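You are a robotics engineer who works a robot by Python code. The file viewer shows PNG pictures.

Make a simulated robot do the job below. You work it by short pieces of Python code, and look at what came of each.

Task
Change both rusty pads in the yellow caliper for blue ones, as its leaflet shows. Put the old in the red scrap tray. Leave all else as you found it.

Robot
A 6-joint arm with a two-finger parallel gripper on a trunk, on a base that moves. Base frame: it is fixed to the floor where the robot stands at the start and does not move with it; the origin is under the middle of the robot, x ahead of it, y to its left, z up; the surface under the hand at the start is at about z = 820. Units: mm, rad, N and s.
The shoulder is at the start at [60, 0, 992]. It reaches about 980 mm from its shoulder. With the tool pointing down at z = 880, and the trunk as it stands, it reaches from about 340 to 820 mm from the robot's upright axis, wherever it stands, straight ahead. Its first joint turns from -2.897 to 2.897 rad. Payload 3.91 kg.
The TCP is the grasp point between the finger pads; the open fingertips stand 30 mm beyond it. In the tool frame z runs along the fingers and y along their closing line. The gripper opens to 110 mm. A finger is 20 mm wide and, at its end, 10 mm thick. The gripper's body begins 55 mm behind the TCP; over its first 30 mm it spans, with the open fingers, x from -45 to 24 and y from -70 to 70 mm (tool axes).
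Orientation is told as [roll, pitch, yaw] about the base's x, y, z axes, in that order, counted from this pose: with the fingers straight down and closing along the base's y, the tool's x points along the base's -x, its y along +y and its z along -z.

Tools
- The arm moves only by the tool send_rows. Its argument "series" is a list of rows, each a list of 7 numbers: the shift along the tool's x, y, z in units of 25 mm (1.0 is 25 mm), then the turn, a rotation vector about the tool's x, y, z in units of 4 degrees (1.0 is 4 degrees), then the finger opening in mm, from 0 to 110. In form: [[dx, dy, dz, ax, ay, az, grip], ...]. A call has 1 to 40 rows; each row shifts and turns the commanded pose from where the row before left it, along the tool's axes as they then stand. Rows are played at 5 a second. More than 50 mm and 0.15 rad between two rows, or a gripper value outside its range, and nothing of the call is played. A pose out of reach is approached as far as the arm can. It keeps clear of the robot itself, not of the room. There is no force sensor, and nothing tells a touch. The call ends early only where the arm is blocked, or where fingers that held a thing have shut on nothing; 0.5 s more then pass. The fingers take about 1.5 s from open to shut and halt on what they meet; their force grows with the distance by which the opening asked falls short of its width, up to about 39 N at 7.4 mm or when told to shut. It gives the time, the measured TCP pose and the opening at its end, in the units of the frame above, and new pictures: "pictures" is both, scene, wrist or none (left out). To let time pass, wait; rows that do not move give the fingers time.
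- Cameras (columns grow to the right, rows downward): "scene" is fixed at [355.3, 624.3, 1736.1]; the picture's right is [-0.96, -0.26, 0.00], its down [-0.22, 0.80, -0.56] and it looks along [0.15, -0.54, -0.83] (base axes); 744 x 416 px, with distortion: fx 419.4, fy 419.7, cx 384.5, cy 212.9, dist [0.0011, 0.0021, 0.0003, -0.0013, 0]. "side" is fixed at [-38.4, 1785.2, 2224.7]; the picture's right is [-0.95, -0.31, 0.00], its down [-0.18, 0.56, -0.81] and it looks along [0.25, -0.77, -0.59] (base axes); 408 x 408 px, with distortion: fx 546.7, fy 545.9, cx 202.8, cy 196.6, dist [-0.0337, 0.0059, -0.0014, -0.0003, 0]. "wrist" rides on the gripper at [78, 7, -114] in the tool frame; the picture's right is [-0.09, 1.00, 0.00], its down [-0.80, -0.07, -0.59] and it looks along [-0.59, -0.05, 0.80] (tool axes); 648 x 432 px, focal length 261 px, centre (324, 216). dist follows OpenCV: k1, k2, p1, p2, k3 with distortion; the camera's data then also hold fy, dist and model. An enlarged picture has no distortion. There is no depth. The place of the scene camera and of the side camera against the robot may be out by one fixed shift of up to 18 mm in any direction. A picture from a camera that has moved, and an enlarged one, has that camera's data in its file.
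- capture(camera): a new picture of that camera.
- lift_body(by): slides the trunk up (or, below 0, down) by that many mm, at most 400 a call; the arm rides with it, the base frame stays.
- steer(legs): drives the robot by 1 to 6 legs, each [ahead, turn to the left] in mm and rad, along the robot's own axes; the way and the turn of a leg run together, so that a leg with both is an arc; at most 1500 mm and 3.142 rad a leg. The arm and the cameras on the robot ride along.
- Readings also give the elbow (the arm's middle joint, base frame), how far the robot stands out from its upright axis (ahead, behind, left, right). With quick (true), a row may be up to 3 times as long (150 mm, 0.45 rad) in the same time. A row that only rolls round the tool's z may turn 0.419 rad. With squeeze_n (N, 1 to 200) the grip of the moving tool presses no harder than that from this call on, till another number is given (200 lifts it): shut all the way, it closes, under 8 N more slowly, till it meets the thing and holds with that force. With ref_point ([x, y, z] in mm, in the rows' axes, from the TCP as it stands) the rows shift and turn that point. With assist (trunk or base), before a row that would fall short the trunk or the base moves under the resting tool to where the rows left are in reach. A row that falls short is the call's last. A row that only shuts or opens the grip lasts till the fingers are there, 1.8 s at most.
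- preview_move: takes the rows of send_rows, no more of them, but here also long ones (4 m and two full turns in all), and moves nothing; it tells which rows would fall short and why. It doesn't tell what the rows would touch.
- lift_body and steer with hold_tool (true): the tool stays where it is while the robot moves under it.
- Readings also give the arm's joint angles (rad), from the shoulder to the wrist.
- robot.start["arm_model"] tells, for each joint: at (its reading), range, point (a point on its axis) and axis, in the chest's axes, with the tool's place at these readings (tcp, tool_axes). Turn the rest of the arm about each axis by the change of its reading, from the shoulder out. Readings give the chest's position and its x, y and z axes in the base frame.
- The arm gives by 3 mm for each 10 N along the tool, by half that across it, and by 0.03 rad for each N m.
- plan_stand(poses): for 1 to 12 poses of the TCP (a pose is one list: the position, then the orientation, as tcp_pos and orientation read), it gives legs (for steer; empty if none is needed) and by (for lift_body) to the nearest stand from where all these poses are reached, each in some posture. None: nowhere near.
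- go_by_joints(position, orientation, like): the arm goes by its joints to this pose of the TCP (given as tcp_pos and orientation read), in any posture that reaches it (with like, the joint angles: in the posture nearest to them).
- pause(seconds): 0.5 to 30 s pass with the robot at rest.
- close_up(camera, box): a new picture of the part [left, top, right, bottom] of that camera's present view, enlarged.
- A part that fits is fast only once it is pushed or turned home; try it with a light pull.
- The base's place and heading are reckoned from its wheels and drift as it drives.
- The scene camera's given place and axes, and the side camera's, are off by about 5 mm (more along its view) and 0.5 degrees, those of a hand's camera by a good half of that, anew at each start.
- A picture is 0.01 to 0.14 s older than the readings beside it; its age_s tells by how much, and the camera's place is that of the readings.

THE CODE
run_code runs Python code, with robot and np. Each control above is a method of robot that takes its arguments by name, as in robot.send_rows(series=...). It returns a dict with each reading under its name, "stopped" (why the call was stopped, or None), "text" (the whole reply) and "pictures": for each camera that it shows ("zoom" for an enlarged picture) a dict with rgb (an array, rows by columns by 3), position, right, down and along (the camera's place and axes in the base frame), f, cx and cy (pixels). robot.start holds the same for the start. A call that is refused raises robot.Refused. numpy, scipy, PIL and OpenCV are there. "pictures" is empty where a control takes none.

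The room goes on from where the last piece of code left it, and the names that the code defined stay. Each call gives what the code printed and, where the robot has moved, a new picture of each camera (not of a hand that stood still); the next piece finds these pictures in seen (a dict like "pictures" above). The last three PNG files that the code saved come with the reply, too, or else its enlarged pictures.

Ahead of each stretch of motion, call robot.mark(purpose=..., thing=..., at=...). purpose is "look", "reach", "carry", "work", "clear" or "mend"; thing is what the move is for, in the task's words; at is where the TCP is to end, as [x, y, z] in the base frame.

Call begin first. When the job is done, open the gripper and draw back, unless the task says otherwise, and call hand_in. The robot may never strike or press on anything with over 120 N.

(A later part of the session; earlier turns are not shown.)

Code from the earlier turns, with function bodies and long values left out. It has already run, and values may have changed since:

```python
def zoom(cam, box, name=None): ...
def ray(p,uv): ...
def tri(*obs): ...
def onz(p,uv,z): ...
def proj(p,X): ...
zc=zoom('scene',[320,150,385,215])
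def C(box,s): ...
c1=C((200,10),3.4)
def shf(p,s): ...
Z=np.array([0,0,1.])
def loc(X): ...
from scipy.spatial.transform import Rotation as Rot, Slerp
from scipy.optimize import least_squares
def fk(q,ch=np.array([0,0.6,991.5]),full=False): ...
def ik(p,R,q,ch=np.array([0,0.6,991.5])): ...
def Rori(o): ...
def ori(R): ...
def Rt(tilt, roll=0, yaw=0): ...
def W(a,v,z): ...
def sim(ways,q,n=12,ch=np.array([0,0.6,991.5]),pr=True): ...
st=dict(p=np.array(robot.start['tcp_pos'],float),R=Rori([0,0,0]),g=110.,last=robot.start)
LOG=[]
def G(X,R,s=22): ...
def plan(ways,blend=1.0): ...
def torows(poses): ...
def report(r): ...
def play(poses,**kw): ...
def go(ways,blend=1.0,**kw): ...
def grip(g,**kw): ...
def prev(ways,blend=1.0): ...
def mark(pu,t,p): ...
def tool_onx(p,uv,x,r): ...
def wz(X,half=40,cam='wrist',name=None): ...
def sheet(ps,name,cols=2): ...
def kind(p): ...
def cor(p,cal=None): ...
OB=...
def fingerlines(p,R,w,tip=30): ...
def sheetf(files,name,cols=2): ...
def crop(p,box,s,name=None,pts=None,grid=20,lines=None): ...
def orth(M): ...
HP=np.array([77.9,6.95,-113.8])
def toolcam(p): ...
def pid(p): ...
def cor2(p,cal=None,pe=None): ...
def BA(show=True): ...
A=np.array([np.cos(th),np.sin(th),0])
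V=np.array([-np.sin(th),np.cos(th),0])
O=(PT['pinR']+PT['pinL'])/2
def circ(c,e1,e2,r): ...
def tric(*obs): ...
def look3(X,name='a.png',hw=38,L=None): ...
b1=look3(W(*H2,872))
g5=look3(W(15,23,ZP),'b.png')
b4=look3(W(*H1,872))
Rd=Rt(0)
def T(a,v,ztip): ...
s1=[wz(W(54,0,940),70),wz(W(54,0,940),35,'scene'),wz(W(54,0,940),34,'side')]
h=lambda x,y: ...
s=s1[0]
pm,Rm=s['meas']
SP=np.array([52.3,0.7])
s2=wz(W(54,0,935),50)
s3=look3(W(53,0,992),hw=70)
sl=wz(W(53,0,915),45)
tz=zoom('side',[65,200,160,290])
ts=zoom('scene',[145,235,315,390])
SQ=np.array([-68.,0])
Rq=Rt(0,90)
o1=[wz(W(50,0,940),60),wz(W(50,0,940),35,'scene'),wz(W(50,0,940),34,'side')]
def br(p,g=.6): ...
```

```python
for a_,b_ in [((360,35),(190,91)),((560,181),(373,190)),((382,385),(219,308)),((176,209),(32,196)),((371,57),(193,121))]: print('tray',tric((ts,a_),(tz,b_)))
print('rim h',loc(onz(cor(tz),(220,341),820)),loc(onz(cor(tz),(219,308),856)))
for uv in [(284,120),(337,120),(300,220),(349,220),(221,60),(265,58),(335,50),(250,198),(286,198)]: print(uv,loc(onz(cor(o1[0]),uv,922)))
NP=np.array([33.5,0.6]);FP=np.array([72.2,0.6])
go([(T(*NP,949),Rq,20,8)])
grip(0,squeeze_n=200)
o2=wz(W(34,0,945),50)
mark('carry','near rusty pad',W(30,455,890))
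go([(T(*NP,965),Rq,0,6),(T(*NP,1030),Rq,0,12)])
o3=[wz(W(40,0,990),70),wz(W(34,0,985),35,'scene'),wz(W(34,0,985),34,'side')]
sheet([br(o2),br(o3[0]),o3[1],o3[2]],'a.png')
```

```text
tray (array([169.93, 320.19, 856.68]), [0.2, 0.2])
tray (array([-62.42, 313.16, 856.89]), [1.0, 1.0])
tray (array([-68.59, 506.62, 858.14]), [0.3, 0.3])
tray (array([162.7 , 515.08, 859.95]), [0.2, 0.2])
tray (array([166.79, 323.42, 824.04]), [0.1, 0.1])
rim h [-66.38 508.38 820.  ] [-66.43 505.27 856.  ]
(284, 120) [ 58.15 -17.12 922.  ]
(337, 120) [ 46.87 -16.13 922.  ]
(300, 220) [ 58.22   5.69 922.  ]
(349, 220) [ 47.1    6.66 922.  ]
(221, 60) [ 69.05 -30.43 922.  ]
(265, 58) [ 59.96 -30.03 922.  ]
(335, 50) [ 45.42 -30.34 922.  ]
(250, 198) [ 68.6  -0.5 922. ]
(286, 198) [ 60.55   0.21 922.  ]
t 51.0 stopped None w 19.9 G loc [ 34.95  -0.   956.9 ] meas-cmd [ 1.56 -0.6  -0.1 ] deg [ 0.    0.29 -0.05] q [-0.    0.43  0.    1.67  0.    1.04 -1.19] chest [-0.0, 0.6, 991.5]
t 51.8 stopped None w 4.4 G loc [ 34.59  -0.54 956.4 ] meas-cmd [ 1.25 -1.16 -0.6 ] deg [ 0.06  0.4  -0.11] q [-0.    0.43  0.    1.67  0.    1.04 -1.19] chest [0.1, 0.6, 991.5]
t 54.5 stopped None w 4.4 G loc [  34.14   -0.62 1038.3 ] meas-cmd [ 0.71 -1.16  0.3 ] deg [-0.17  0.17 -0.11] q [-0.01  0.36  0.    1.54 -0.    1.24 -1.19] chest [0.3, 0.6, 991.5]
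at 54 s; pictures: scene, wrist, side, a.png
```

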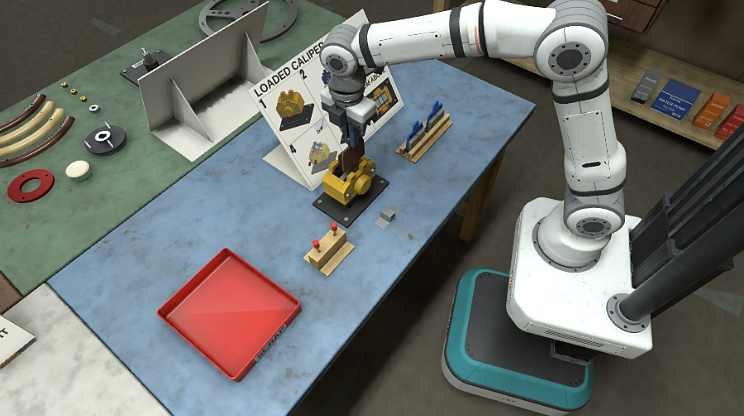

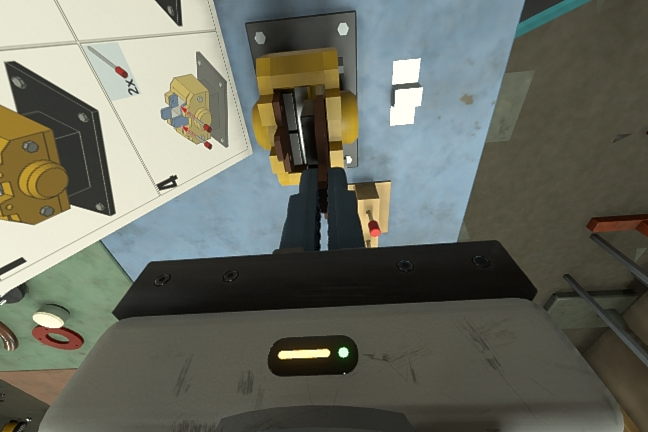

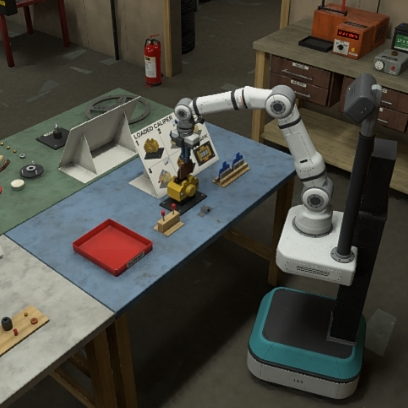

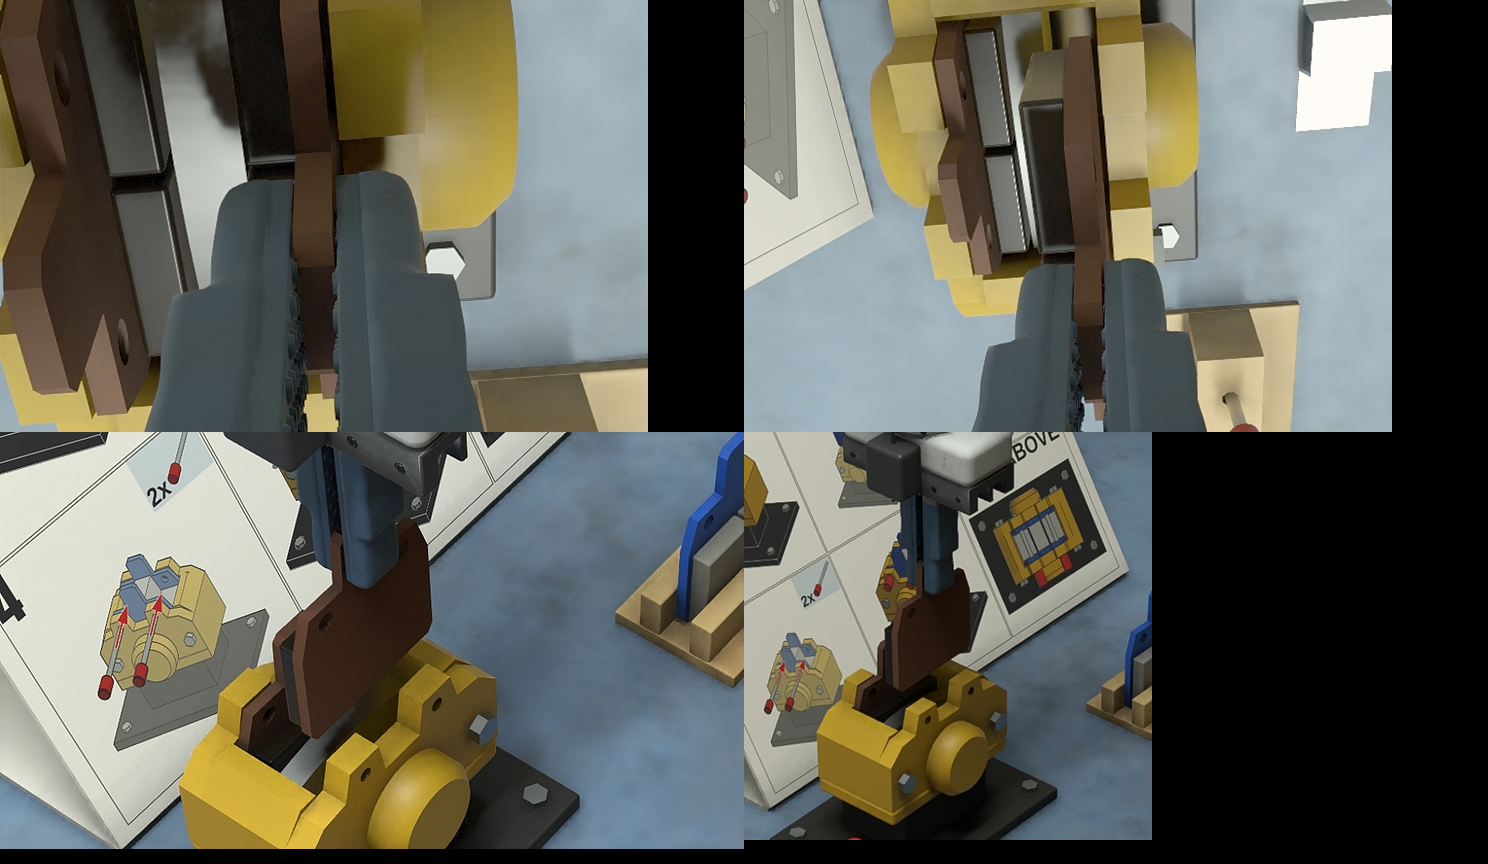

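```python
def ona(p,uv,a): o,d=ray(cor(p),uv);return loc(o+d*(a-(o-O)@A)/(d@A))
print(tric((o3[1],(316,306)),(o3[2],(160,261))),ona(o3[1],(316,306),31.3),ona(o3[2],(160,261),31.3),ona(o3[1],(326,189),31.3),ona(o3[2],(165,178),31.3))
Rl=Rt(50,90)
def padpose(B,R,L=68): return W(*B)-(L+30)*R[:,2]   # B: middle of the plate's bottom edge
q=np.array(st['last']['joint angles'])
for vv in (462,368):
    ws=[(T(30,90,1040),Rt(5,90),0,30),(padpose((95,vv,880),Rl),Rl,0,35),(padpose((95,vv,828),Rl),Rl,0,12)]
    sim([w[:2] for w in ws],q);prev(ws)
p_=padpose((95,462,828),Rl)
for x in [(0,70,-55),(0,-70,-55),(0,75,-85),(0,-75,-85),(100,0,-114)]: print(loc(p_+Rl@x))
```

```text
(array([ 33.37,  32.05, 957.22]), [1.3, 1.3]) [ 31.3   35.82 962.58] [ 31.3   32.49 958.16] [  31.3    23.1  1019.59] [  31.3    25.67 1022.39]
  q [-0.17  0.41  0.    1.45 -0.05  1.21 -1.01] margin 0.77 j6 min|q6| 1.21 err 0.0 travel 0.6
  q [-0.73  1.1   0.    0.75 -0.92  1.04 -0.07] margin 0.72 j4 min|q6| 0.90 err 0.0 travel 4.2
  q [-0.73  1.15  0.    0.79 -0.96  0.99  0.01] margin 0.72 j4 min|q6| 0.99 err 0.0 travel 0.3
21 every row is in reach
  q [-0.17  0.41  0.    1.45 -0.05  1.21 -1.01] margin 0.77 j6 min|q6| 1.21 err 0.0 travel 0.6
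  q [-0.67  0.83  0.    1.29 -1.08  0.85  0.16] margin 0.80 j6 min|q6| 0.79 err 0.0 travel 3.9
  q [-0.67  0.9   0.    1.31 -1.16  0.81  0.27] margin 1.16 j6 min|q6| 0.81 err 0.0 travel 0.3
19 every row is in reach
[-67.2  462.   872.72]
[ 22.79 462.   979.97]
[-93.4  462.   888.18]
[   3.02  462.   1003.08]
[-67.4  362.   964.27]
at 54 s; pictures: scene, wrist, side
```

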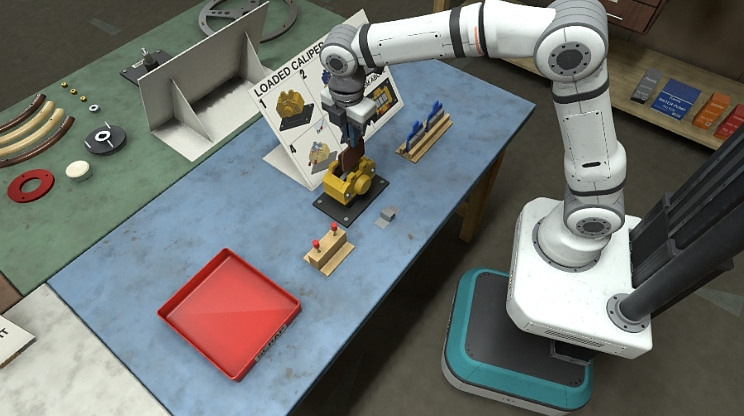

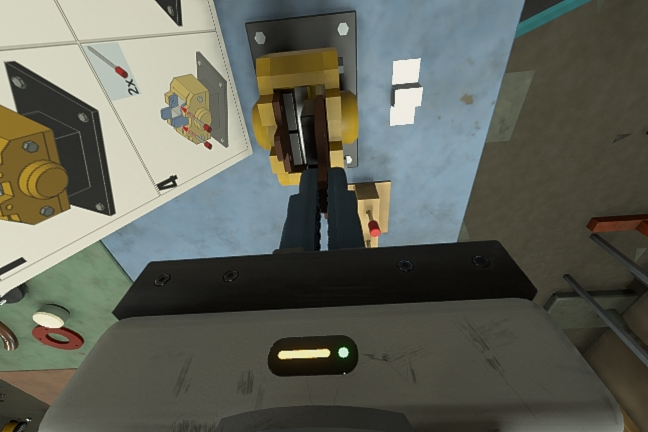

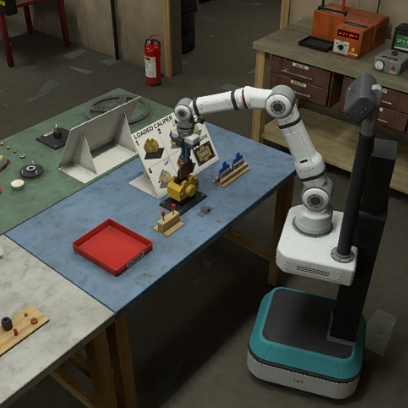

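```python
def scrap(name,a0,vv,zb):
    mark('carry',name,padpose((100,vv,zb),Rl))
    go([(T(a0,90,1042),Rt(5,90),0,25),(padpose((100,vv,885),Rl),Rl,0,35),(padpose((100,vv,zb+12),Rl),Rl,0,16),(padpose((100,vv,zb),Rl),Rl,0,6)])
    pics=[wz(W(70,vv,850),45,'scene'),wz(W(70,vv,850),40,'side')]
    mark('clear',name,padpose((70,vv,zb),Rl))
    play([(st['p'],Rl,g) for g in (14,28,42,54)])
    return pics
t1=scrap('near rusty pad',33,462,827)
mark('reach','far rusty pad',T(*FP,949))
go([(padpose((68,462,827),Rl),Rl,54,9),(padpose((64,455,890),Rl),Rl,44,20),(T(FP[0]-1,25,1005),Rq,20,35),(T(FP[0]-.6,FP[1],990),Rq,20,20),(T(FP[0]-.6,FP[1],976),Rq,20,10)])
o4=[wz(W(55,0,930),60),wz(W(50,0,940),35,'scene'),wz(W(50,420,830),75,'scene')]
sheet([br(o4[0]),o4[1],t1[1],o4[2]],'a.png')
```

```text
t 60.0 stopped None w 4.4 G loc [ 43.62 461.19 877.93] meas-cmd [ 1.87 -0.71  2.11] deg [-0.11  0.1  -0.23] q [-0.73  1.16  0.    0.77 -0.96  0.99 -0.01] chest [0.3, 0.8, 991.5]
t 62.0 stopped None w 54.1 G loc [ 41.49 460.12 878.51] meas-cmd [-0.25 -1.88  2.71] deg [ 0.17  0.15 -0.17] q [-0.73  1.16  0.    0.77 -0.95  0.99 -0.01] chest [0.1, 0.7, 991.5]
t 67.7 stopped None w 21.0 G loc [ 71.02  -2.28 986.7 ] meas-cmd [-0.65 -2.93  2.7 ] deg [ 0.11 -0.17  0.18] q [ 0.02  0.48  0.    1.51  0.    1.15 -1.22] chest [-0.0, 0.6, 991.5]
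at 68 s; pictures: scene, wrist, side, a.png
```

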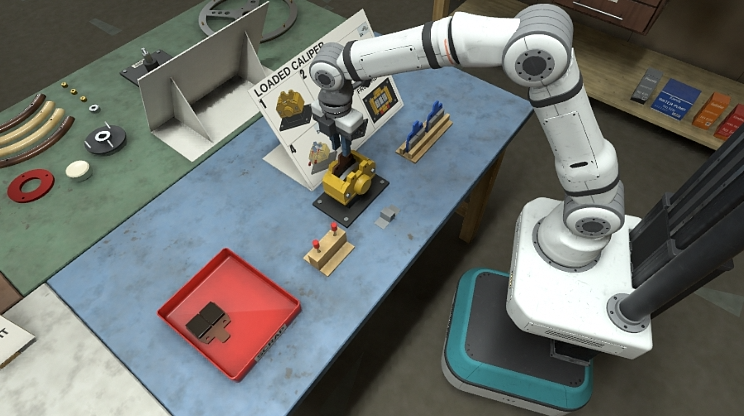

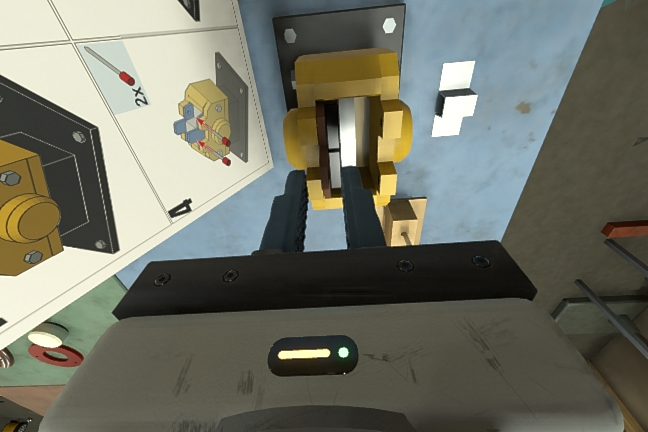

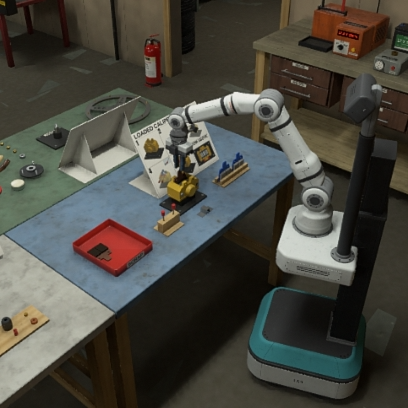

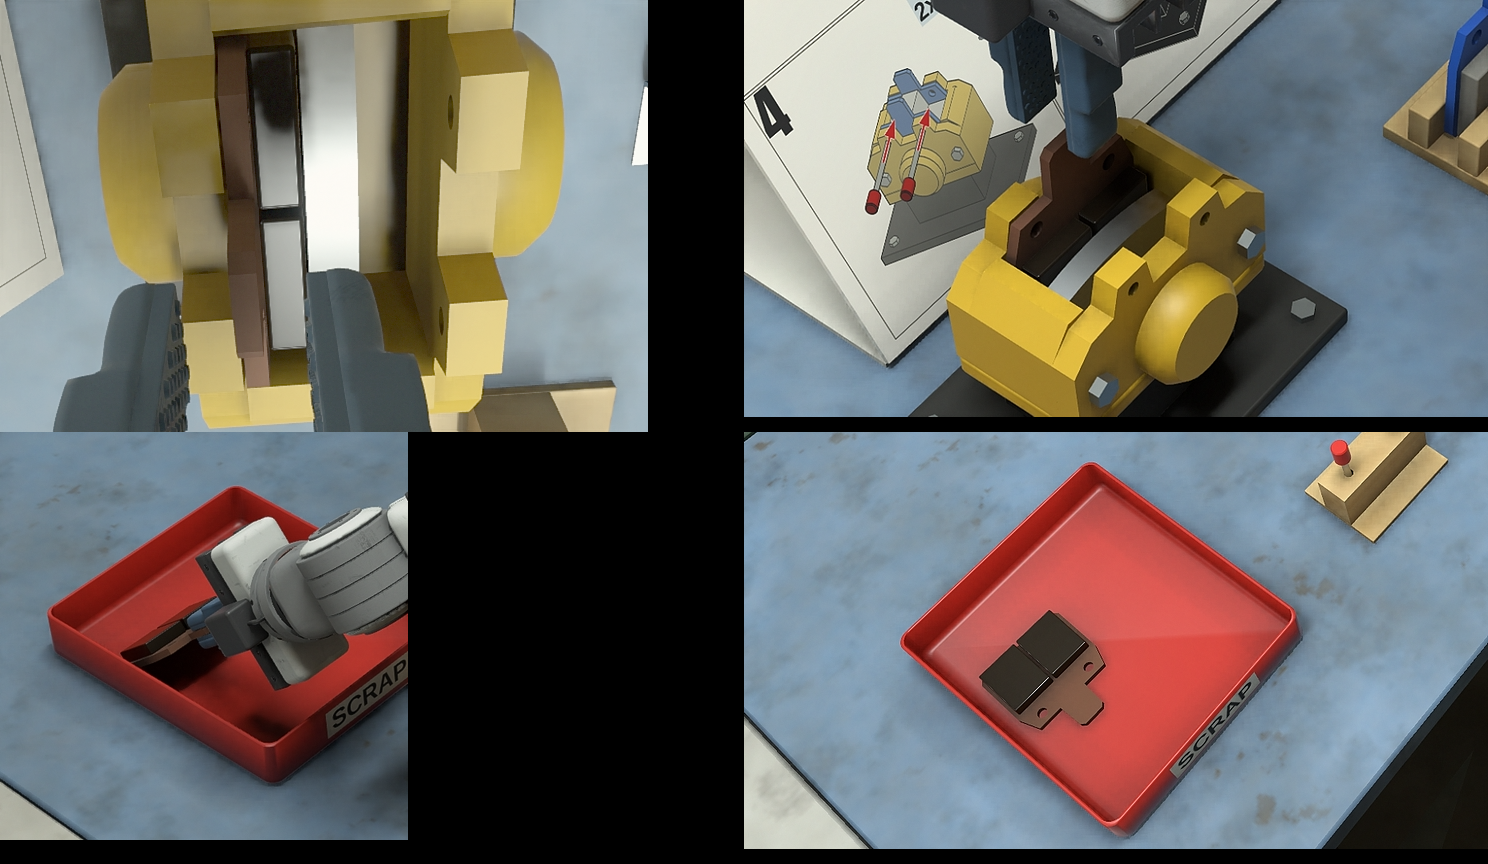

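```python
B_=np.array([A,V,Z])
for p_,R_,r in LOG[-14:]:
    f_=fk(np.array(r['joint angles']),np.array([0.1,0.6,991.5]));print(r['time'],'meas-cmd',B_@(np.array(r['tcp_pos'])-p_),'fk-cmd',B_@(f_[0]-p_),np.degrees(B_@Rot.from_matrix(f_[1]@R_.T).as_rotvec()))
def handfix(p,obs):
    """true TCP from known points in a wrist picture (orientation from readings)"""
    q=cor(p)
    def f(e): return np.concatenate([proj(shf(q,e),X)-uv for X,uv in obs]+[e/1.0])
    s=least_squares(f,np.zeros(3));pm,Rm=p['meas'];t=np.array(p['position'])+s.x-Rm@HP
    print('fix',loc(t),'reading',loc(pm),'cmd',loc(p['cmd'][0]),'res',np.abs(s.fun[:-3]).max().round(1));return t
LUG={(i,j,k):W({'N':{'n':18.65,'f':30.9},'F':{'n':75.4,'f':87.6}}[i][j],k,945.55) for i in 'NF' for j in 'nf' for k in (-31.9,-13.8,14.15,32.2)}
t=handfix(o4[0],[(LUG['N','n',-31.9],(528,71)),(LUG['N','f',-31.9],(460,76)),(LUG['N','n',-13.8],(520,169)),(LUG['N','f',-13.8],(456,173)),(LUG['N','n',14.15],(507,299)),(LUG['N','f',14.15],(449,302)),(LUG['N','n',32.2],(501,372)),(LUG['F','f',-13.8],(162,197)),(LUG['F','n',-13.8],(223,192))])
print(st['last']['text'])
```

```text
32.8 meas-cmd [ 0.18 -1.13 -1.06] fk-cmd [ 0.17 -1.49  0.09] [-0.1  -0.08 -0.12]
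35.9 meas-cmd [ 2.47 -1.62  0.1 ] fk-cmd [ 0.41 -0.85  0.22] [ 0.09  0.05 -0.11]
37.6 meas-cmd [-0.86 -0.76 -1.1 ] fk-cmd [-0.29 -0.71  0.85] [ 0.1  -0.   -0.11]
38.9 meas-cmd [-0.   -0.75  0.5 ] fk-cmd [-0.45  0.42  0.41] [0.06 0.1  0.  ]
41.2 meas-cmd [ 0.78 -1.08  1.3 ] fk-cmd [0.69 0.89 1.89] [ 0.09  0.05 -0.1 ]
44.6 meas-cmd [ 0.87 -1.4  -0.3 ] fk-cmd [ 0.73 -0.94  0.85] [ 0.02  0.09 -0.09]
45.4 meas-cmd [ 0.87 -1.4  -0.5 ] fk-cmd [ 0.73 -0.94  0.85] [ 0.02  0.09 -0.09]
49.6 meas-cmd [ 0.57 -0.66  0.6 ] fk-cmd [ 0.23 -0.4   1.03] [ 0.03  0.34 -0.06]
51.0 meas-cmd [ 1.56 -0.6  -0.1 ] fk-cmd [ 0.99 -0.23  1.88] [ 0.09  0.17 -0.07]
51.8 meas-cmd [ 1.25 -1.16 -0.6 ] fk-cmd [ 0.97 -0.24  0.8 ] [ 0.04  0.28 -0.07]
54.5 meas-cmd [ 0.71 -1.16  0.3 ] fk-cmd [ 0.37 -0.52  1.5 ] [-0.18  0.01 -0.1 ]
60.0 meas-cmd [ 1.87 -0.71  2.11] fk-cmd [ 0.45 -0.74  3.34] [-0.01 -0.02 -0.15]
62.0 meas-cmd [-0.25 -1.88  2.71] fk-cmd [ 0.1  -0.34  3.55] [ 0.03  0.17 -0.1 ]
67.7 meas-cmd [-0.65 -2.93  2.7 ] fk-cmd [-0.22 -1.67  3.35] [ 0.17 -0.17  0.2 ]
fix [  72.47   -1.68 1007.33] reading [  70.95   -2.33 1008.7 ] cmd [  71.6    0.6 1006. ] res 1.6
time: 67.7
tcp_pos: [631.8, -13.2, 1008.7]
orientation: [-0.003, -0.002, 1.196]
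width: 21.0
joint angles: [0.023, 0.48, 0.0, 1.506, 0.002, 1.152, -1.22]
elbow: [276.6, -6.3, 1328.0]
joints allow a turn about the tool's z of: [4.189, -1.745]
trunk travel left (down, up): [-417.0, 193.0]
robot x, y, heading: [0.5, 3.9, -0.001]
stands out: [694.0, 260.0, 263.0, 263.0]
chest position: [-0.0, 0.6, 991.5]
chest axes: [[1.0, 0.0001, -0.0001], [-0.0001, 1.0, 0.0], [0.0001, 0.0, 1.0]]
at 68 s; pictures: none, as the robot has not moved
```

```python
def rebase(t=None,w=0.8):
    r=st['last'];Rm=Rori(r['orientation'])
    if t is None:
        c=robot.capture(camera='wrist')['pictures']['wrist'];t=(np.array(r['tcp_pos'])+np.array(c['position'])-Rm@HP)/2
    Rf=orth(fk(np.array(r['joint angles']))[1])
    e=(Rot.from_matrix(Rm@st['R'].T).as_rotvec()+Rot.from_matrix(Rf@st['R'].T).as_rotvec())/2
    st['p']=st['p']+w*(t-st['p']);st['R']=Rot.from_rotvec(w*e).as_matrix()@st['R']
rebase(W(72.2,-1.8,1007.7))
FP=np.array([72.4,0.15])
go([(T(*FP,965),Rq,20,8),(T(*FP,949),Rq,20,8)])
grip(0)
o5=wz(W(60,0,945),70)
mark('carry','far rusty pad',padpose((100,368,831),Rl))
go([(T(*FP,965),Rq,0,6),(T(*FP,1030),Rq,0,12)])
o6=[wz(W(53,0,990),70),wz(W(53,0,950),35,'scene')]
assert 3<st['last']['width']<6
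sheet([br(o5),br(o6[0]),o6[1]],'a.png')
```

```text
t 69.3 stopped None w 21.0 G loc [ 71.6    2.01 958.9 ] meas-cmd [-0.71  1.9   1.9 ] deg [-0.11  0.23  0.12] q [ 0.02  0.51  0.    1.53  0.    1.1  -1.21] chest [0.2, 0.6, 991.5]
t 70.1 stopped None w 4.2 G loc [ 71.28   1.68 958.7 ] meas-cmd [-1.01  1.57  1.7 ] deg [-0.11  0.29 -0.23] q [ 0.02  0.51  0.    1.53  0.    1.1  -1.21] chest [-0.0, 0.5, 991.5]
t 72.6 stopped None w 4.2 G loc [  72.74    4.07 1038.5 ] meas-cmd [0.41 3.96 0.5 ] deg [-0.11  0.17 -0.11] q [ 0.01  0.46  0.    1.4   0.    1.29 -1.2 ] chest [0.1, 0.6, 991.5]
at 73 s; pictures: scene, wrist, side, a.png
```

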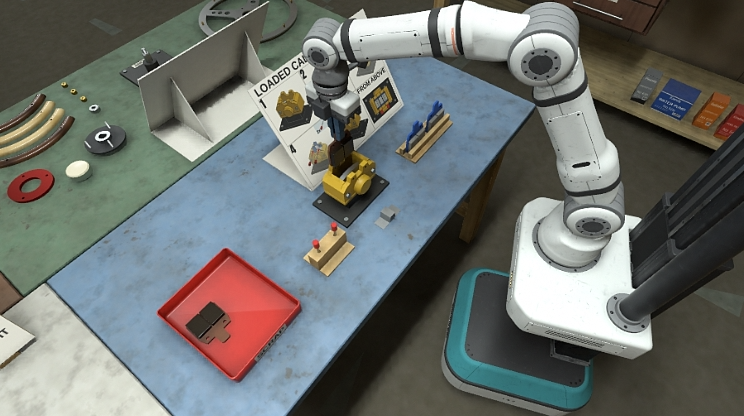

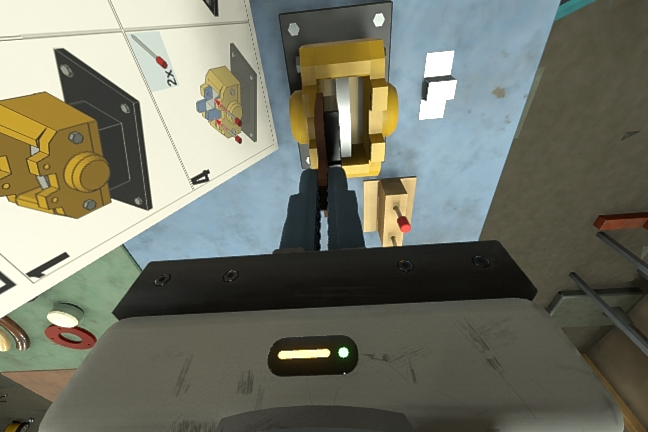

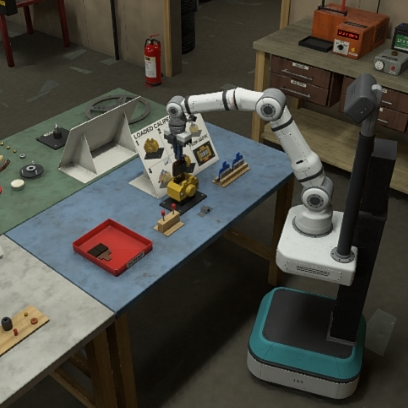

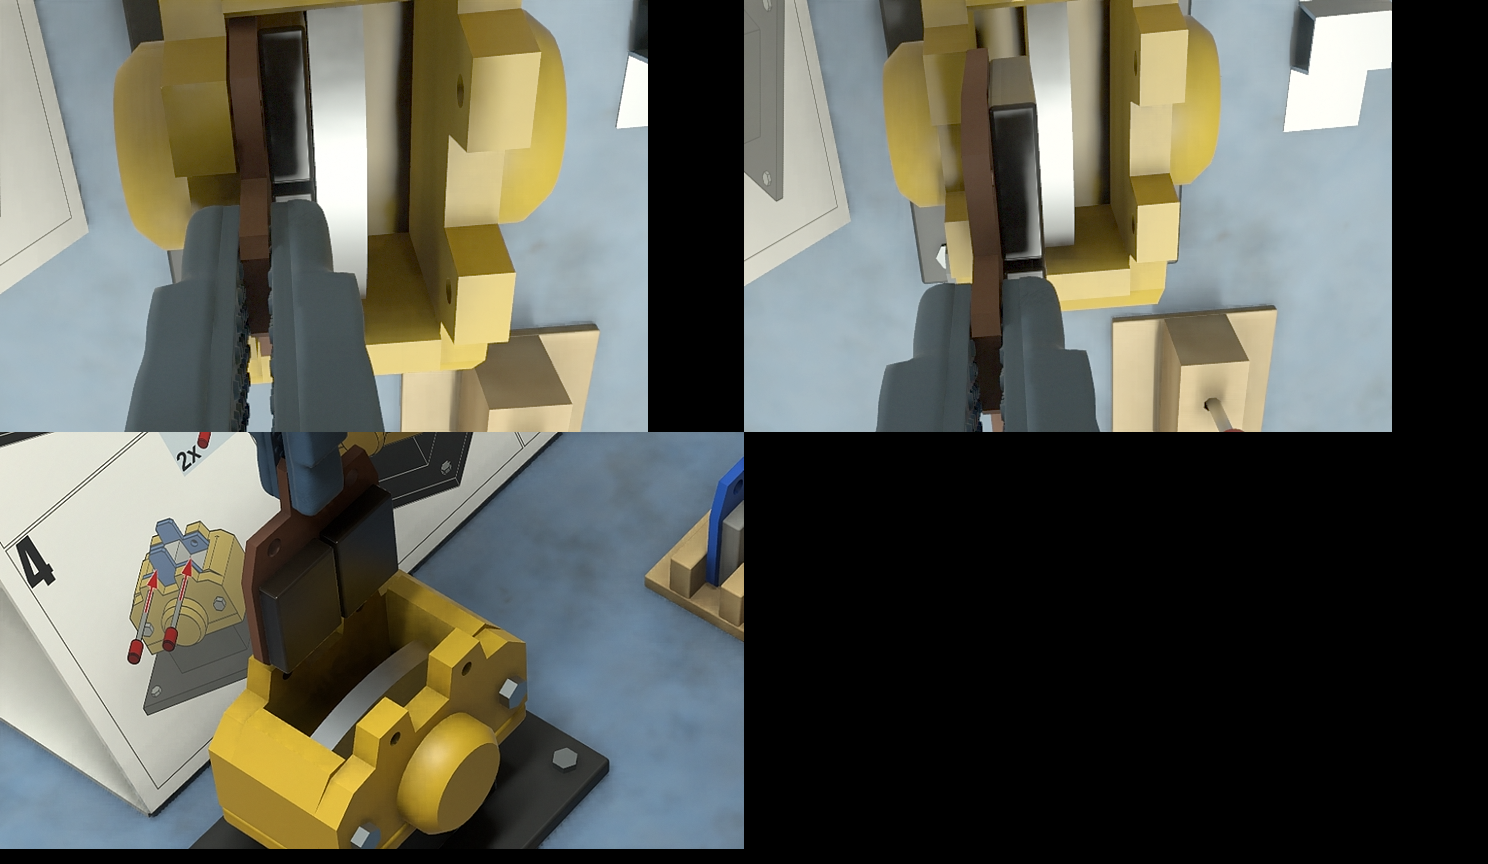

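```python
t=handfix(o5,[(LUG['N','n',-31.9],(541,50)),(LUG['N','f',-31.9],(473,55)),(LUG['N','n',-13.8],(533,147)),(LUG['N','f',-13.8],(467,152)),(LUG['N','n',14.15],(515,272)),(LUG['N','f',14.15],(457,276)),(LUG['N','n',32.2],(508,340)),(LUG['F','f',-13.8],(175,176)),(LUG['F','f',-31.9],(163,86))])
t=handfix(o6[0],[(LUG['N','n',-31.9],(444,30)),(LUG['N','f',-31.9],(398,34)),(LUG['N','n',-13.8],(440,100)),(LUG['N','f',-13.8],(396,104)),(LUG['N','n',14.15],(435,201)),(LUG['N','f',14.15],(394,204)),(LUG['N','n',32.2],(432,259))])
st['p']=st['p']+B_.T@(-0.8*np.array([0.6,-2.4,1.7])+[0.4,-0.5,0.3])
st['R']=Rot.from_rotvec(B_.T@np.radians(-0.8*np.array([.14,-.17,.19])+[0,.15,-.06])).as_matrix()@st['R']
t2=scrap('far rusty pad',70,368,832.5)
P1=np.array([18.0,-239.7]);P2=np.array([17.9,-339.9])
mark('reach','first blue pad',T(*P1,897.4))
go([(padpose((68,368,832.5),Rl),Rl,54,9),(padpose((64,360,900),Rl),Rl,44,20),(T(22,90,985),Rq,20,38),(T(20,-80,985),Rq,20,40),(T(P1[0],P1[1]+6,955),Rq,20,35),(T(*P1,926),Rq,20,12)])
n1=[wz(W(*P1,890),60),wz(W(*P1,900),35,'scene'),wz(W(*P1,900),34,'side'),wz(W(50,420,830),75,'scene')]
sheet(n1,'a.png')
```

```text
fix [ 72.93   1.58 978.51] reading [ 71.39   1.72 980.7 ] cmd [ 72.4    0.15 979.  ] res 2.4
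fix [  73.8     4.23 1059.58] reading [  72.81    4.11 1060.5 ] cmd [  72.4     0.15 1060.  ] res 1.6
t 76.9 stopped None w 4.2 G loc [ 40.02 368.11 882.2 ] meas-cmd [-1.7   0.1   0.91] deg [-0.23  0.21  0.23] q [-0.67  0.9   0.    1.29 -1.14  0.81  0.24] chest [0.4, 0.9, 991.5]
t 79.0 stopped None w 53.8 G loc [ 40.03 367.57 882.81] meas-cmd [-1.8  -0.48  1.41] deg [ 0.   -0.19  0.18] q [-0.67  0.89  0.    1.3  -1.15  0.81  0.26] chest [0.1, 0.7, 991.5]
t 85.1 stopped None w 21.8 G loc [  19.44 -238.86  935.9 ] meas-cmd [1.37 0.86 1.9 ] deg [-0.06 -0.17  0.23] q [ 0.46  0.34  0.    1.88 -0.    0.92 -1.65] chest [-0.0, 0.6, 991.5]
at 85 s; pictures: scene, wrist, side, a.png
```

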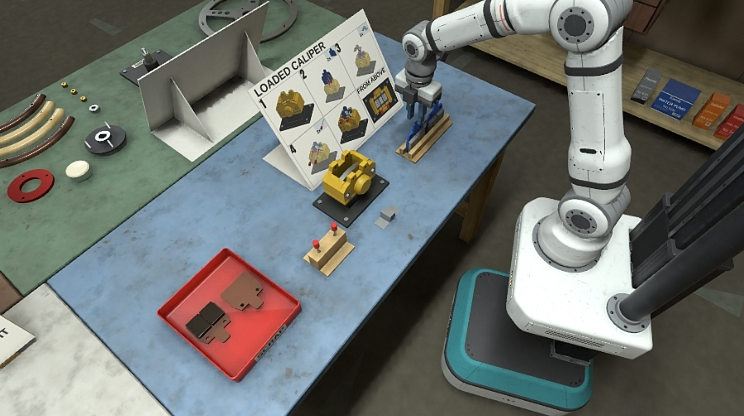

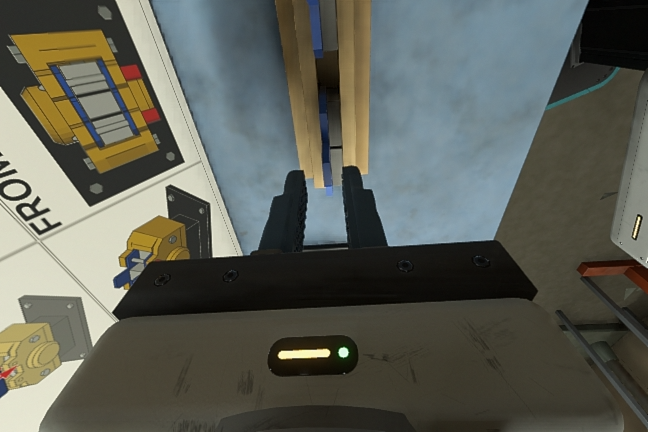

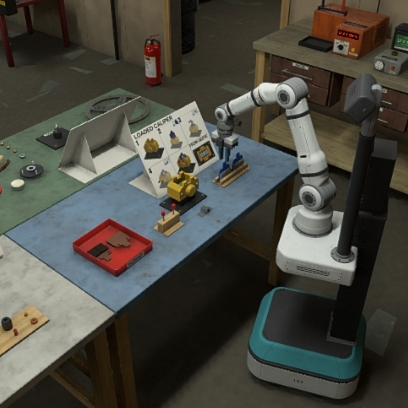

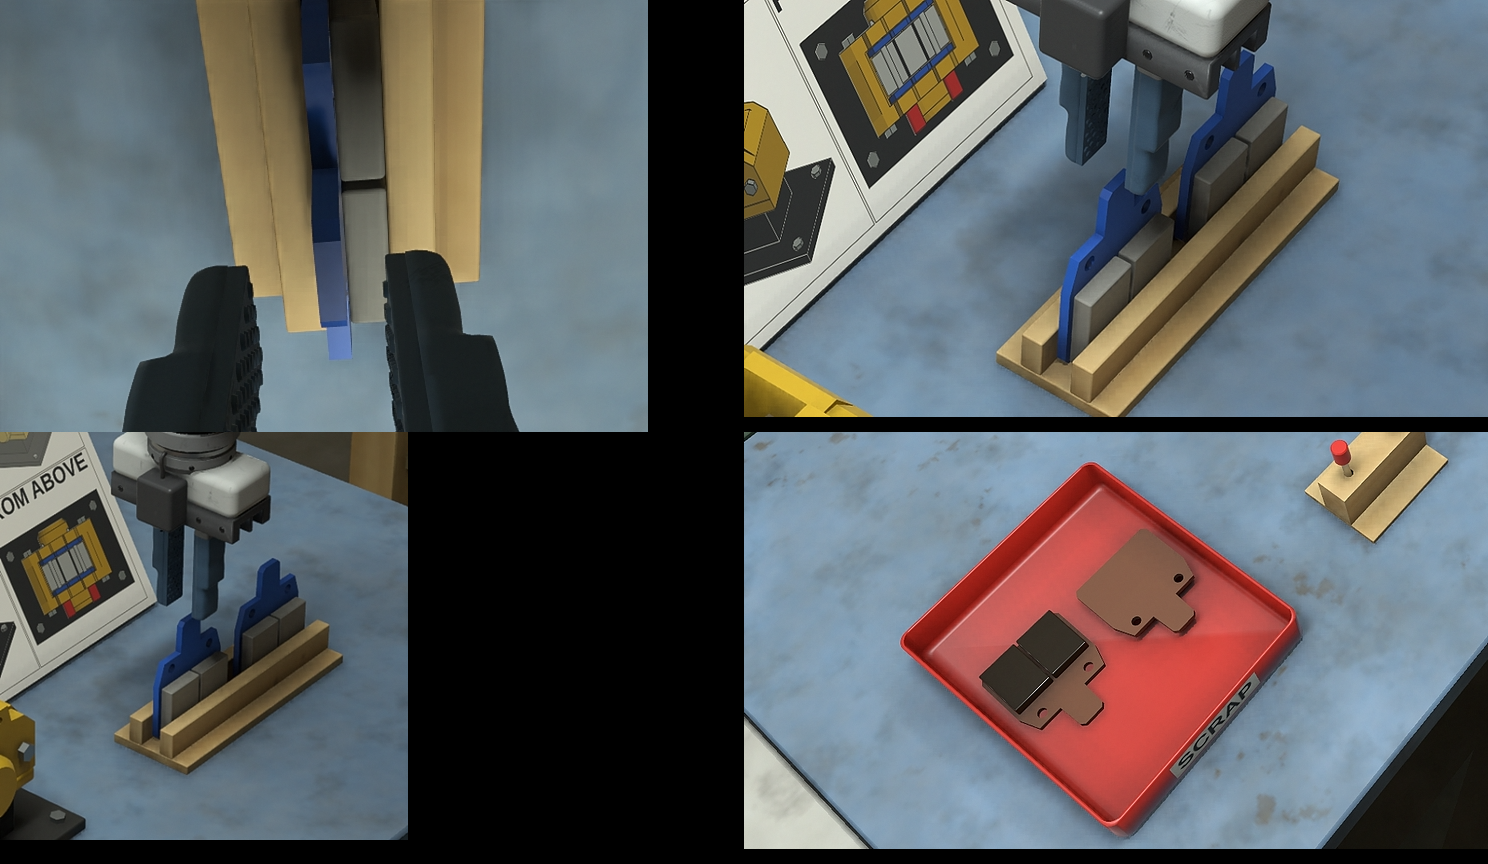

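```python
rebase(w=0.6)
go([(T(*P1,912),Rq,20,8),(T(*P1,897.6),Rq,20,8)])
grip(0)
n2=[wz(W(*P1,890),70),wz(W(*P1,900),35,'scene')]
assert 3<st['last']['width']<6
mark('carry','first blue pad',T(*FP,949))
go([(T(*P1,912),Rq,0,6),(T(*P1,945),Rq,0,14),(T(55,-125,1028),Rq,0,28),(T(FP[0]-.5,-8,1028),Rq,0,25),(T(FP[0]-.5,FP[1],1019),Rq,0,6)])
def padlines(p,R,dx=0,dz=0,side=1):
    """outline of a held pad; side=+1: lining on tool +y"""
    half=[(8,-21.5),(11,-18.5),(11,4),(32,4),(39.5,22),(39.5,64),(36,67.7)]
    o=half+[(-x,z) for x,z in half[::-1]]+half[:1]
    L=[[p+R@np.array([x+dx,y,30+z+dz]) for x,z in o] for y in (-2.55,2.55)]
    L+=[circ(p+R@np.array([x+dx,2.55*side,42+dz]),R[:,0],R[:,2],3.7) for x in (-23,23)]
    return L
def luglines(): return [[LUG[i,'n',k0],LUG[i,'f',k0],LUG[i,'f',k1],LUG[i,'n',k1],LUG[i,'n',k0]] for i in 'NF' for k0,k1 in ((-31.9,-13.8),(14.15,32.2))]
n3=[wz(W(55,-8,960),62),wz(W(60,0,975),35,'scene'),wz(W(60,0,975),34,'side')]
pm,Rm=n3[0]['meas'];L=padlines(pm,Rm)+luglines()
_=crop(br(cor(n3[0])),(120,0,520,432),2.6,'a.png',grid=20)
sheet([crop(br(cor(n3[1]),.8),(260,50,500,350),3,lines=L),crop(br(cor(n3[2]),.8),(130,110,280,290),5,lines=L)],'b.png')
```

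```text
t 86.6 stopped None w 21.8 G loc [  17.23 -240.06  906.8 ] meas-cmd [-0.84 -0.34  1.2 ] deg [-0.06 -0.17  0.23] q [ 0.46  0.38  0.    1.92 -0.    0.85 -1.65] chest [0.1, 0.5, 991.5]
t 87.4 stopped None w 4.8 G loc [  17.07 -240.07  906.7 ] meas-cmd [-0.97 -0.29  1.1 ] deg [-0.23 -0.11 -0.28] q [ 0.46  0.38  0.    1.92 -0.    0.85 -1.64] chest [-0.0, 0.6, 991.5]
t 91.7 stopped None w 4.7 G loc [  72.03    1.22 1029.4 ] meas-cmd [0.08 1.16 2.4 ] deg [-0.23 -0.11 -0.28] q [ 0.02  0.46  0.    1.43 -0.    1.26 -1.2 ] chest [0.3, 0.6, 991.5]
at 92 s; pictures: scene, wrist, side, a.png, b.png
```

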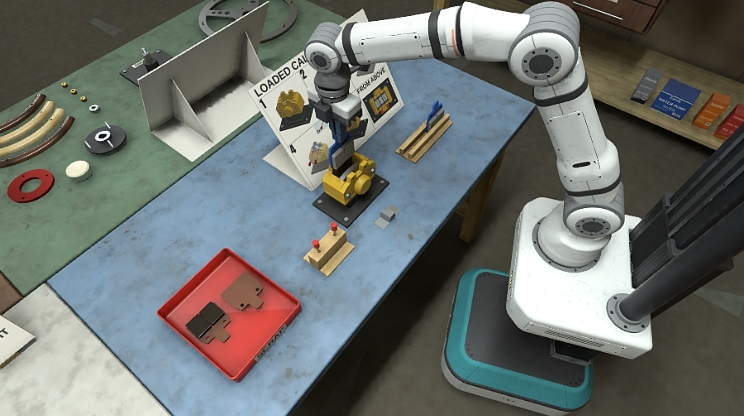

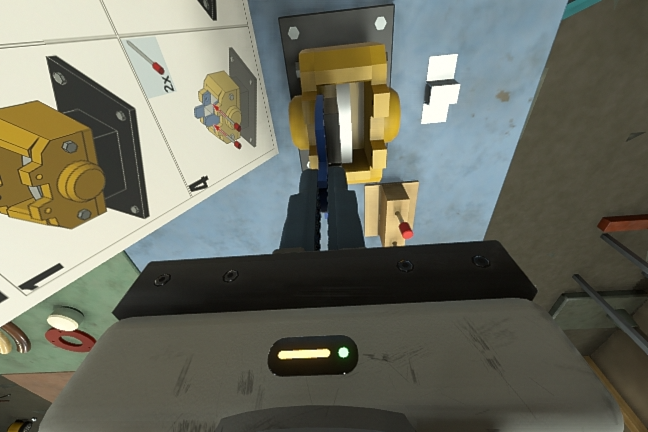

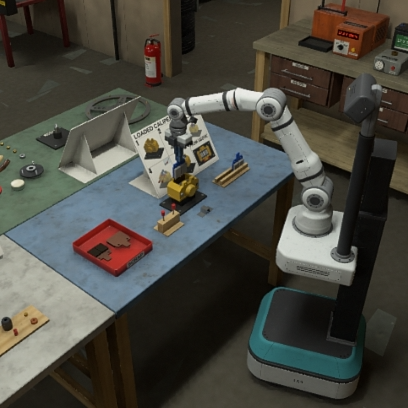

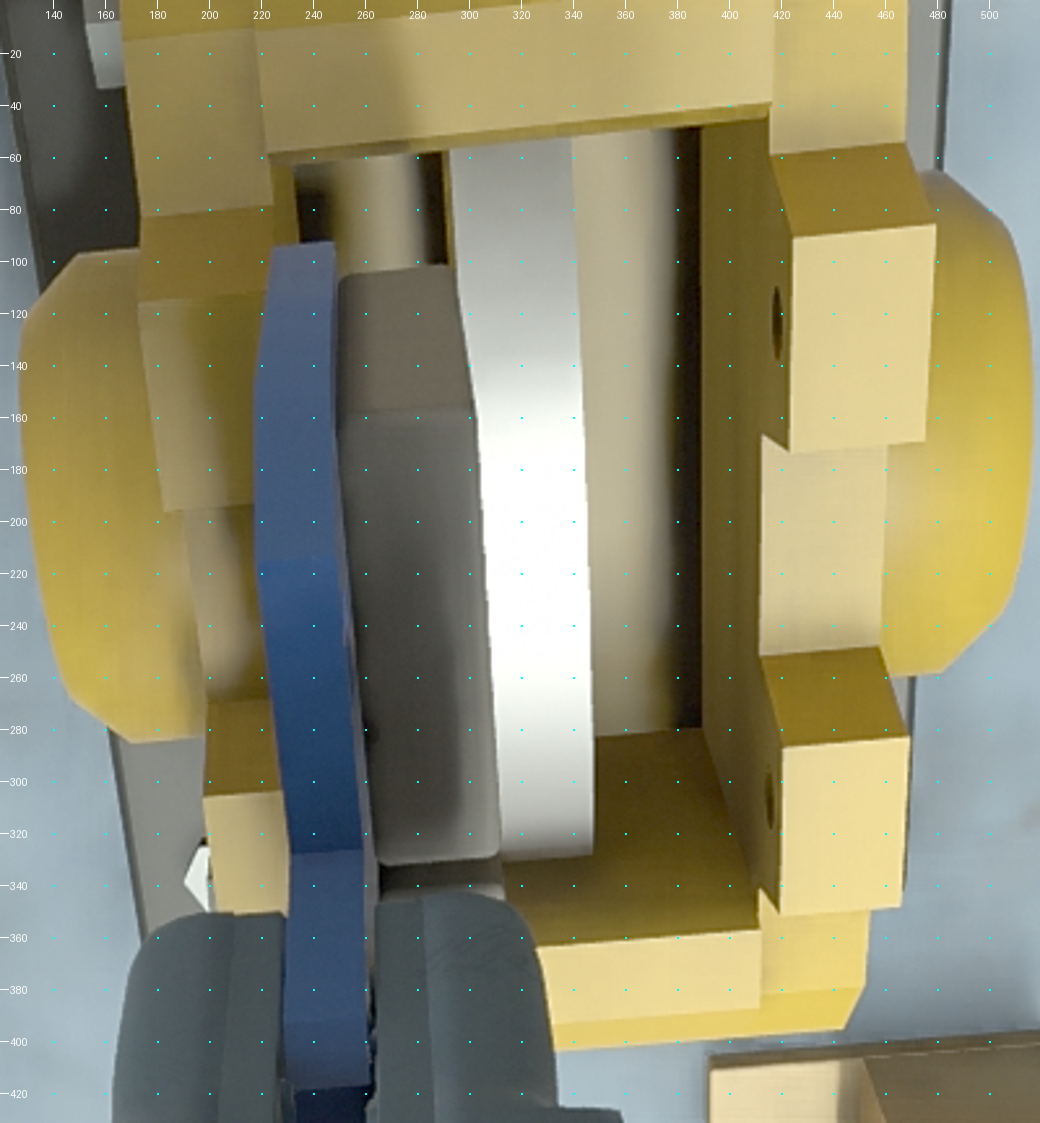

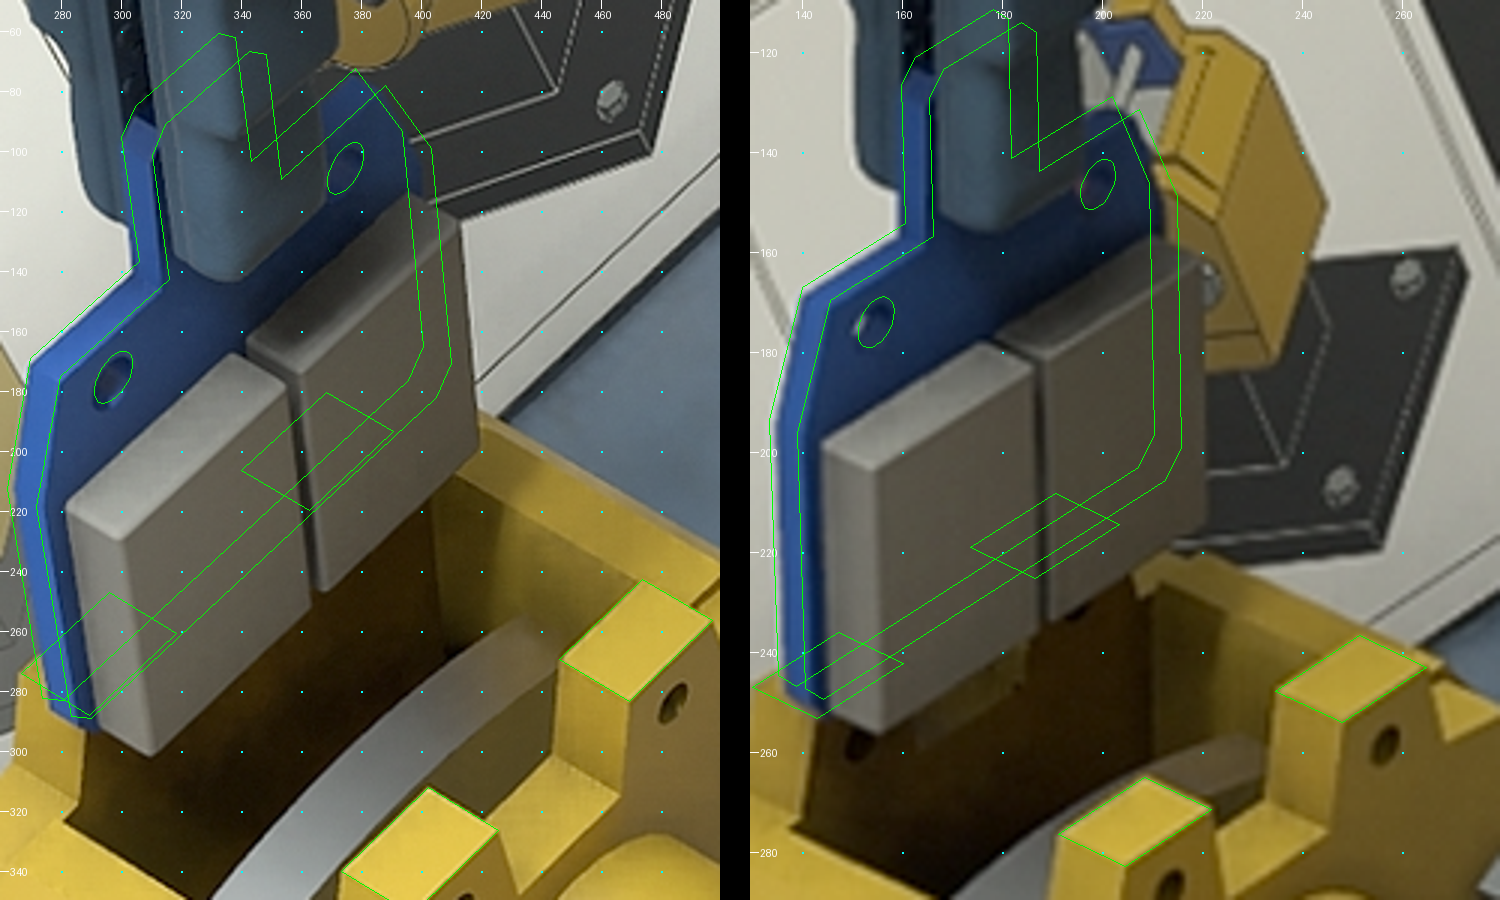

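```python
def fixcam(p,obs):
    q=cor(p)
    s=least_squares(lambda e:np.concatenate([proj(shf(q,e),X)-uv for X,uv in obs]+[e/1.0]),np.zeros(3));return shf(q,s.x)
def onplane(q,uv,n,c): o,d=ray(q,uv);return loc(o+d*(c-(o-O)@n)/(d@n))
cw=C((120,0),2.6);cs=C((260,50),3)
obs=[(LUG[k],cw(*xy)) for k,xy in {('N','n',-31.9):(936,224),('N','f',-31.9):(792,238),('N','n',-13.8):(925,440),('N','f',-13.8):(790,452),('N','n',14.15):(909,736),('N','f',14.15):(782,747),('N','n',32.2):(901,906),('N','f',32.2):(780,915),('F','f',-31.9):(138,302),('F','f',-13.8):(164,512),('F','f',14.15):(202,797)}.items()]
t=handfix(n3[0],obs);qw=fixcam(n3[0],obs);qs=cor(n3[1])
for n,a_,b_ in [('RT',(475,407),(460,218)),('RB',(451,265),(480,448)),('GT',(499,853),(300,373))]:
    X,e=tri((qw,cw(*a_)),(qs,cs(*b_)));print(n,loc(X),e)
for n,xy in [('LT',(122,538)),('LB',(152,756)),('RT',(460,218)),('RB',(480,448))]: print(n,onplane(qs,cs(*xy),A,60.5))
for xy in [(113,383),(345,174)]: print('hole',onplane(qs,cs(*xy),A,69.5))
for xy in [(272,247),(333,242),(451,265)]: print('bottom',onplane(qw,cw(*xy),Z,956))
for xy in [(291,854),(363,848)]: print('shoulder',onplane(qw,cw(*xy),Z,1016))
for xy in [(449,150),(572,139),(593,855)]: print('disc',onplane(qw,cw(*xy),Z,915))
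for xy in [(271,154),(769,102),(759,929)]: print('slot',onplane(qw,cw(*xy),Z,931.9))
```

```text
fix [  72.52    1.33 1050.03] reading [  71.98    1.31 1051.4 ] cmd [  71.9     0.15 1049.  ] res 0.8
RT [ 60.31 -33.41 996.31] [0.2, 0.2]
RB [ 60.43 -33.34 951.06] [0.1, 0.1]
GT [ 60.2    0.02 995.37] [0.0, 0.0]
LT [ 60.5   35.32 994.77]
LB [ 60.5   35.76 951.33]
RT [ 60.5  -33.26 996.36]
RB [ 60.5  -33.22 951.13]
hole [  69.5    24.6  1008.76]
hole [  69.5   -21.67 1008.58]
bottom [ 74.96 -37.14 956.  ]
bottom [ 69.94 -37.06 956.  ]
bottom [ 60.41 -34.45 956.  ]
shoulder [  74.79  -10.6  1016.  ]
shoulder [  69.87  -10.6  1016.  ]
disc [ 59.17 -36.24 915.  ]
disc [ 47.38 -36.13 915.  ]
disc [ 47.47  37.85 915.  ]
slot [ 75.43 -40.14 931.9 ]
slot [ 31.08 -40.33 931.9 ]
slot [ 30.94  40.29 931.9 ]
at 92 s; pictures: none, as the robot has not moved
```

```python
FPc=np.array([71.75,-0.8])
go([(T(*FPc,1010),Rq,0,4),(T(*FPc,980),Rq,0,5),(T(*FPc,955),Rq,0,8),(T(*FPc,946.8),Rq,0,4)],squeeze_n=18)
n4=[wz(W(55,-8,940),70),wz(W(60,0,935),35,'scene'),wz(W(60,0,935),34,'side')]
L=padlines(T(72.4,0.15,949),Rq)+luglines()
_=crop(br(cor(n4[0])),(60,0,600,432),2,'a.png',grid=20)
sheet([crop(br(cor(n4[1]),.8),(260,50,500,350),3,lines=L),crop(br(cor(n4[2]),.8),(130,110,280,290),5,lines=L)],'b.png')
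```

```text
t 94.9 stopped None w 4.5 G loc [ 71.4   -0.34 958.7 ] meas-cmd [-0.44  0.55  3.9 ] deg [-0.23 -0.23 -0.28] q [ 0.02  0.51  0.    1.54 -0.    1.09 -1.21] chest [-0.0, 0.7, 991.6]
at 95 s; pictures: scene, wrist, side, a.png, b.png
```

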